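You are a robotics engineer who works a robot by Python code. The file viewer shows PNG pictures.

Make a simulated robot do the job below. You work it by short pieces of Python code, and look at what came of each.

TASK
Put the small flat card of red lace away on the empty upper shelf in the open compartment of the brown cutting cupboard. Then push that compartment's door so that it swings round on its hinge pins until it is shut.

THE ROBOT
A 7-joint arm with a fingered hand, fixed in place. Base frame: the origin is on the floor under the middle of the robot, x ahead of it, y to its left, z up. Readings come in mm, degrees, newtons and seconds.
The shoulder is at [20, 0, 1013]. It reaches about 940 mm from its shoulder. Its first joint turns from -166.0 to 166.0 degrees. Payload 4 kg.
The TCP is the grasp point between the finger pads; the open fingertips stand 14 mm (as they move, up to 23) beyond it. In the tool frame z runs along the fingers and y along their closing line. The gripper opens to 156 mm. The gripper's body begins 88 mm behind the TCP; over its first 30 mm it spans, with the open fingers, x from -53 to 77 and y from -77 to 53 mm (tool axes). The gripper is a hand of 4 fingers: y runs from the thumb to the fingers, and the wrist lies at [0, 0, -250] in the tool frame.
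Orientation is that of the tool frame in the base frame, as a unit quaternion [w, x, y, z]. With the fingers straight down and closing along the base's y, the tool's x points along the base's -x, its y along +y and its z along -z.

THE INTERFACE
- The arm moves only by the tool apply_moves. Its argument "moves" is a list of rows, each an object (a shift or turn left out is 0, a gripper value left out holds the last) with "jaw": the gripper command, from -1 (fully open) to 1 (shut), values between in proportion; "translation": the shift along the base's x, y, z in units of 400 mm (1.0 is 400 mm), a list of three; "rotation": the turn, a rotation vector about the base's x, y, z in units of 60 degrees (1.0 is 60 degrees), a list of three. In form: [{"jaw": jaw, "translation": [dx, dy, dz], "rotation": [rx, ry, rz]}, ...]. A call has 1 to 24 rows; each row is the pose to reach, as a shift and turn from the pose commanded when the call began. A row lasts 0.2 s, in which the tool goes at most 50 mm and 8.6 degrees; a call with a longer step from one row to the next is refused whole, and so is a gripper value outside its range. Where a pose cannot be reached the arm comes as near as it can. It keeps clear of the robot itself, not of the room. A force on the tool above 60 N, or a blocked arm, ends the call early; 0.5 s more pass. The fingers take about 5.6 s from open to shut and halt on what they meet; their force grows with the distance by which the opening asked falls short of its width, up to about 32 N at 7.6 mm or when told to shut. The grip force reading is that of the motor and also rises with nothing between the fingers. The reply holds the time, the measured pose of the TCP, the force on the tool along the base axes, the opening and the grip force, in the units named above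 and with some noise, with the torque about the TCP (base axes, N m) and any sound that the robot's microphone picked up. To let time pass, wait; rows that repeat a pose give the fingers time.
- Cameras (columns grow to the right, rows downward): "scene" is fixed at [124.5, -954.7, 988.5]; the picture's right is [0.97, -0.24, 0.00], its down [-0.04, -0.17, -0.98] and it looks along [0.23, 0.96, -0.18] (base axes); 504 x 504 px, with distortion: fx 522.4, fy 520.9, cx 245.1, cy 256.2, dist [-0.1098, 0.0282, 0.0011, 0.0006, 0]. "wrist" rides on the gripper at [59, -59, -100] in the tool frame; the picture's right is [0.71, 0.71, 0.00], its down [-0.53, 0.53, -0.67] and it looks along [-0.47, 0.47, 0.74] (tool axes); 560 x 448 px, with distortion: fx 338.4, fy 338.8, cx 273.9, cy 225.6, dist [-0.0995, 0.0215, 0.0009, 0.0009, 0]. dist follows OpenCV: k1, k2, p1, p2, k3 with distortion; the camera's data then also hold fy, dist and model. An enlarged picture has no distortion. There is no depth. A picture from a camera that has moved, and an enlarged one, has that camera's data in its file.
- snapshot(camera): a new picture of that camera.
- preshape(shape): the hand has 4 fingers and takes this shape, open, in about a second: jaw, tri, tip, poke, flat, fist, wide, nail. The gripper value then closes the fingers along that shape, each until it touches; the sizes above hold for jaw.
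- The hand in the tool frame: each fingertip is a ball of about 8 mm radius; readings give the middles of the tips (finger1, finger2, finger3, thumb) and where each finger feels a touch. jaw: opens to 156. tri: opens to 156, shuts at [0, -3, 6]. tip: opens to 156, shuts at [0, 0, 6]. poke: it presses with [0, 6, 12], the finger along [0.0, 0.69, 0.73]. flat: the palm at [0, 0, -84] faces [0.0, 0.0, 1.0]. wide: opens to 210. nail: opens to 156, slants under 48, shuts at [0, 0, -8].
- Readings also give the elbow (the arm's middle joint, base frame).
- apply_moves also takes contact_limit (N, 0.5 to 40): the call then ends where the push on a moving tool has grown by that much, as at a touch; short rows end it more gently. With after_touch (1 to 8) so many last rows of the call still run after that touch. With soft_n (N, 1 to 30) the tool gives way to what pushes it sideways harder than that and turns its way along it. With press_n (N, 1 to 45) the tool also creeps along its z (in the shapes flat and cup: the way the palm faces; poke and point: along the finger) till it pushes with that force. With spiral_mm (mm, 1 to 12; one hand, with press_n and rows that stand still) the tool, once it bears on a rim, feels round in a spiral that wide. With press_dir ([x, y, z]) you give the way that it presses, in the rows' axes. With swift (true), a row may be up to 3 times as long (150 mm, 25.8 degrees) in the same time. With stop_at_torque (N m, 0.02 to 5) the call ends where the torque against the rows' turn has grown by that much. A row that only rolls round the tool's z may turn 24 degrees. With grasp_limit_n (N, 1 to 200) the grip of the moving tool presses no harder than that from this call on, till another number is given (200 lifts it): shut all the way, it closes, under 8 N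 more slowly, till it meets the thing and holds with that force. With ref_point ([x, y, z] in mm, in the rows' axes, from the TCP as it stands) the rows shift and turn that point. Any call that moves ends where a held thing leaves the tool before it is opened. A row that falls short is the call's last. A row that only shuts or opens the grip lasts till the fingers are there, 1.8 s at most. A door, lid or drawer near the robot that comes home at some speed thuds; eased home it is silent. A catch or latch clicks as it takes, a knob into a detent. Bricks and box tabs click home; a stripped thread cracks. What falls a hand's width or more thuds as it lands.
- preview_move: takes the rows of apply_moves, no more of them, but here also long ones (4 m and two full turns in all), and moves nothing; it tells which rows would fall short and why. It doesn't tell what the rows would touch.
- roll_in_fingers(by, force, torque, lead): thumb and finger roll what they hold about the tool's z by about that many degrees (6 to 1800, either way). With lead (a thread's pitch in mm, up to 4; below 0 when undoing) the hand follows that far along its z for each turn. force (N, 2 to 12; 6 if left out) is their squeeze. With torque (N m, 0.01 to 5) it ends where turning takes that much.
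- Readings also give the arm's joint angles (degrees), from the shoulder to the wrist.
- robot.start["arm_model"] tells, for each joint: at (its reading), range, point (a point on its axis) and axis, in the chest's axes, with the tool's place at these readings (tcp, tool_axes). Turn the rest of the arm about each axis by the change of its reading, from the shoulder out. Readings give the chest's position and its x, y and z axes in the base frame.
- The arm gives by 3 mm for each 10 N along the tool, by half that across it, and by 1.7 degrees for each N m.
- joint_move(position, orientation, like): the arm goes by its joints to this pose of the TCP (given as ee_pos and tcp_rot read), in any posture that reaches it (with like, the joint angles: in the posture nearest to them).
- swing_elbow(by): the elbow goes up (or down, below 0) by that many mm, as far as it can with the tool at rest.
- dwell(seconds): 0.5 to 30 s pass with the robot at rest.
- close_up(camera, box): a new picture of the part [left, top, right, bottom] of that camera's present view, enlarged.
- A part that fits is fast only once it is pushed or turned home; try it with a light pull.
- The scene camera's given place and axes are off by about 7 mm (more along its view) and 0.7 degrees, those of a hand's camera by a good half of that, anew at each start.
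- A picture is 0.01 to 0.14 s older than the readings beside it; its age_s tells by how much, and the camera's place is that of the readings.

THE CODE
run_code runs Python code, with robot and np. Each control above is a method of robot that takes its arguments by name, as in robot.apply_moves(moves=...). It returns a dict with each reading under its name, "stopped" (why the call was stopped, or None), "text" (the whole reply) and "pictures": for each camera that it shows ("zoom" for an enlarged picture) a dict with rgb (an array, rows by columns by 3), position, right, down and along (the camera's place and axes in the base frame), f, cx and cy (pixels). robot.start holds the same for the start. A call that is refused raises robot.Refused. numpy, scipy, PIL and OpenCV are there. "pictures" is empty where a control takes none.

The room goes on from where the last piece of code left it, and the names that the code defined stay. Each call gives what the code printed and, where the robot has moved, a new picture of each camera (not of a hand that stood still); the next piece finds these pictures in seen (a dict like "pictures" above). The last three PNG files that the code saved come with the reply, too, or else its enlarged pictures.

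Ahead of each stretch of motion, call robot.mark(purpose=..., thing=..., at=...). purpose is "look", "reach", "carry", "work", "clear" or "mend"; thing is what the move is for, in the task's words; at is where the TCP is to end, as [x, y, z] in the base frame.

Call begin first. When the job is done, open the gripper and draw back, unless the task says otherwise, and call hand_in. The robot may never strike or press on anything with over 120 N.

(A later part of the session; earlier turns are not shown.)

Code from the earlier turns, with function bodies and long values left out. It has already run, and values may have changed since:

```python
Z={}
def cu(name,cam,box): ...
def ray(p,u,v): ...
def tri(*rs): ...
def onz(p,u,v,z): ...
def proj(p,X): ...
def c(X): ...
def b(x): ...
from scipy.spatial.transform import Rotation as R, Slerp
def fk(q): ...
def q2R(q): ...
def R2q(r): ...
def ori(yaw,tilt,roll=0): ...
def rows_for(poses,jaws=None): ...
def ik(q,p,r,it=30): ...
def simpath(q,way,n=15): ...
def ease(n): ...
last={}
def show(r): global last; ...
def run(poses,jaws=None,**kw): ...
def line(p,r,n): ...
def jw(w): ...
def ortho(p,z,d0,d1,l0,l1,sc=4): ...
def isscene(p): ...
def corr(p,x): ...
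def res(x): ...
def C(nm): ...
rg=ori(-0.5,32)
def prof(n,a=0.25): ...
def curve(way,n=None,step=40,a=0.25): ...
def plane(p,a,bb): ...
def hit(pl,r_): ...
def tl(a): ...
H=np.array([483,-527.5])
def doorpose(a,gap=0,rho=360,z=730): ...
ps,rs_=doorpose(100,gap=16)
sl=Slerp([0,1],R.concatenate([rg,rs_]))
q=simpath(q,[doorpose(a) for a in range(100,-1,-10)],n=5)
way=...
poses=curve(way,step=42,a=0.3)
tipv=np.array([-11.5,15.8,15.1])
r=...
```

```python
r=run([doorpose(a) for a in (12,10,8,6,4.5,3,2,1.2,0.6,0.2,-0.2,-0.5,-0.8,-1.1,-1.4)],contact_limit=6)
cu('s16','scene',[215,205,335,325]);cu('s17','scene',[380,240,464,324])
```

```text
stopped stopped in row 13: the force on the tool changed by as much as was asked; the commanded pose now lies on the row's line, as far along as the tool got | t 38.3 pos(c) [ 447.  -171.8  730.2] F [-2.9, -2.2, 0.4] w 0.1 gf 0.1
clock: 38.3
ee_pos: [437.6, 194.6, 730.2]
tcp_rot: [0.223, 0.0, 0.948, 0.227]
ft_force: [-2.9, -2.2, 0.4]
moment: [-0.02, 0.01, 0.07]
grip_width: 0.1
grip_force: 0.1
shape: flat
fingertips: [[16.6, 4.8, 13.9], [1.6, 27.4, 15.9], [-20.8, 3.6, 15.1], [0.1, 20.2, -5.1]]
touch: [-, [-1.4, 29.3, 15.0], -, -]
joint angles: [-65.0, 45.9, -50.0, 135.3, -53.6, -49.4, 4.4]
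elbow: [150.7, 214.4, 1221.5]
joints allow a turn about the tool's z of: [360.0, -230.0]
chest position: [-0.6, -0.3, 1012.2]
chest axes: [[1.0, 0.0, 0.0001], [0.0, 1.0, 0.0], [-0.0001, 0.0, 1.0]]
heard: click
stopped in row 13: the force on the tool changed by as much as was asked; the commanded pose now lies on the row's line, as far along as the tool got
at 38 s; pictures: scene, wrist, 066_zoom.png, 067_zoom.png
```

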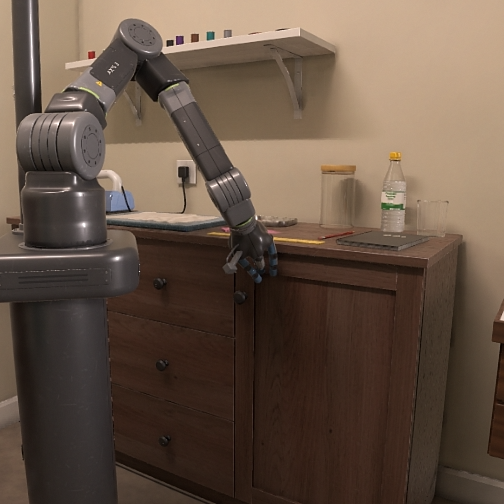

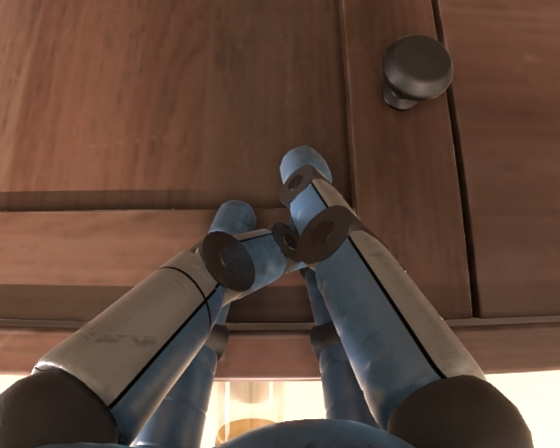

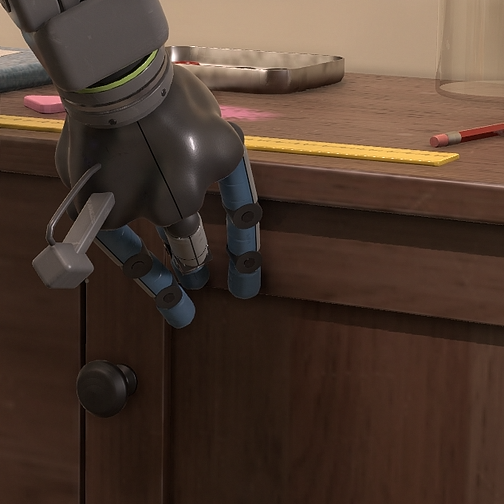

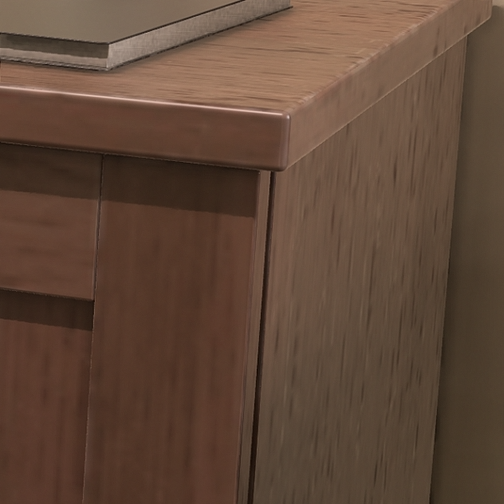

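```python
end=b([320,-270,790]);re=ori(0,22,45)
robot.mark(purpose='clear',thing="compartment's door",at=[float(v) for v in end])
r=run(curve([(b([412,-183,740]),ori(0,35,45)),(end,re)],n=8,a=0.4))
r=robot.preshape(shape='jaw');show(r)
cu('s18','scene',[205,230,289,314]);cu('s19','scene',[190,130,470,410])
```

```text
stopped None | t 40.5 pos(c) [ 319.7 -269.9  790.7] F [0.4, 0.2, -0.3] w 0.1 gf 0.1
clock: 40.5
ee_pos: [416.9, 35.2, 790.7]
tcp_rot: [0.14, 0.003, 0.981, 0.133]
ft_force: [0.4, 0.2, -0.3]
moment: [0.02, 0.01, 0.01]
grip_width: 0.1
grip_force: 0.1
shape: flat
fingertips: [[16.4, 4.4, 13.7], [0.3, 29.5, 15.2], [-20.8, 3.6, 15.1], [0.1, 23.8, -7.9]]
joint angles: [-59.9, 36.4, -70.3, 135.9, -97.0, -49.6, 19.8]
elbow: [151.9, 154.9, 1266.8]
joints allow a turn about the tool's z of: [150.0, -200.0]
chest position: [-0.5, -0.3, 1012.2]
chest axes: [[1.0, 0.0, 0.0], [0.0, 1.0, 0.0], [0.0, 0.0, 1.0]]
stopped None | t 41.4 pos(c) [ 319.8 -269.8  790.5] F [0.1, -0.8, -0.1] w 156.1 gf 0.1
clock: 41.4
ee_pos: [416.9, 35.3, 790.5]
tcp_rot: [0.139, 0.004, 0.981, 0.132]
ft_force: [0.1, -0.8, -0.1]
moment: [0.02, -0.01, 0.01]
grip_width: 156.1
grip_force: 0.1
shape: jaw
fingertips: [[80.3, -0.4, 9.1], [0.1, 85.7, 7.5], [-84.2, -1.2, 7.1], [0.4, -82.1, 9.4]]
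joint angles: [-60.0, 36.4, -70.3, 135.9, -97.0, -49.5, 19.8]
elbow: [153.8, 161.9, 1268.2]
chest position: [-0.5, -0.3, 1012.2]
chest axes: [[1.0, 0.0, 0.0], [0.0, 1.0, 0.0], [0.0, 0.0, 1.0]]
at 41 s; pictures: scene, wrist, 071_zoom.png, 072_zoom.png
```

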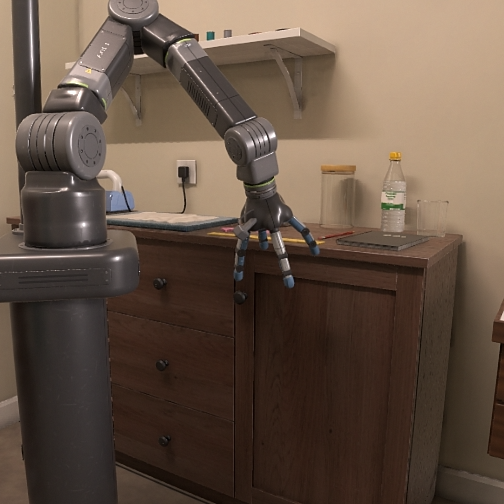

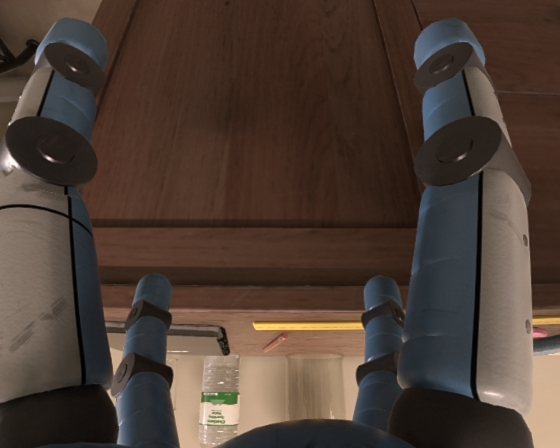

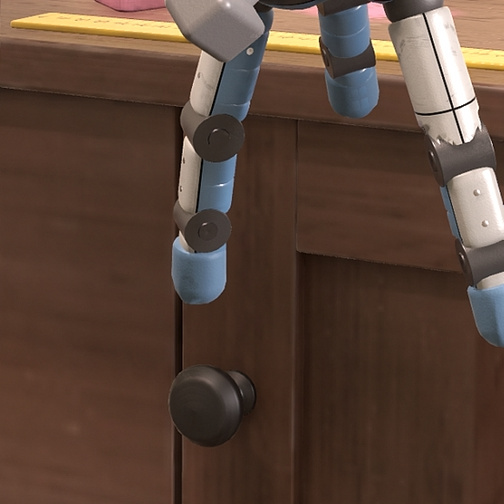

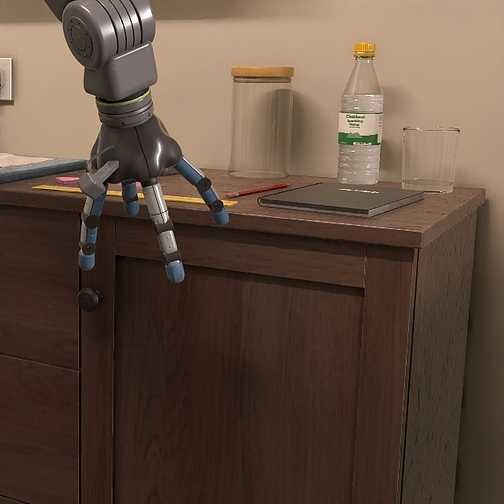

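Request:
hand_in()

```text
Handed in.
```

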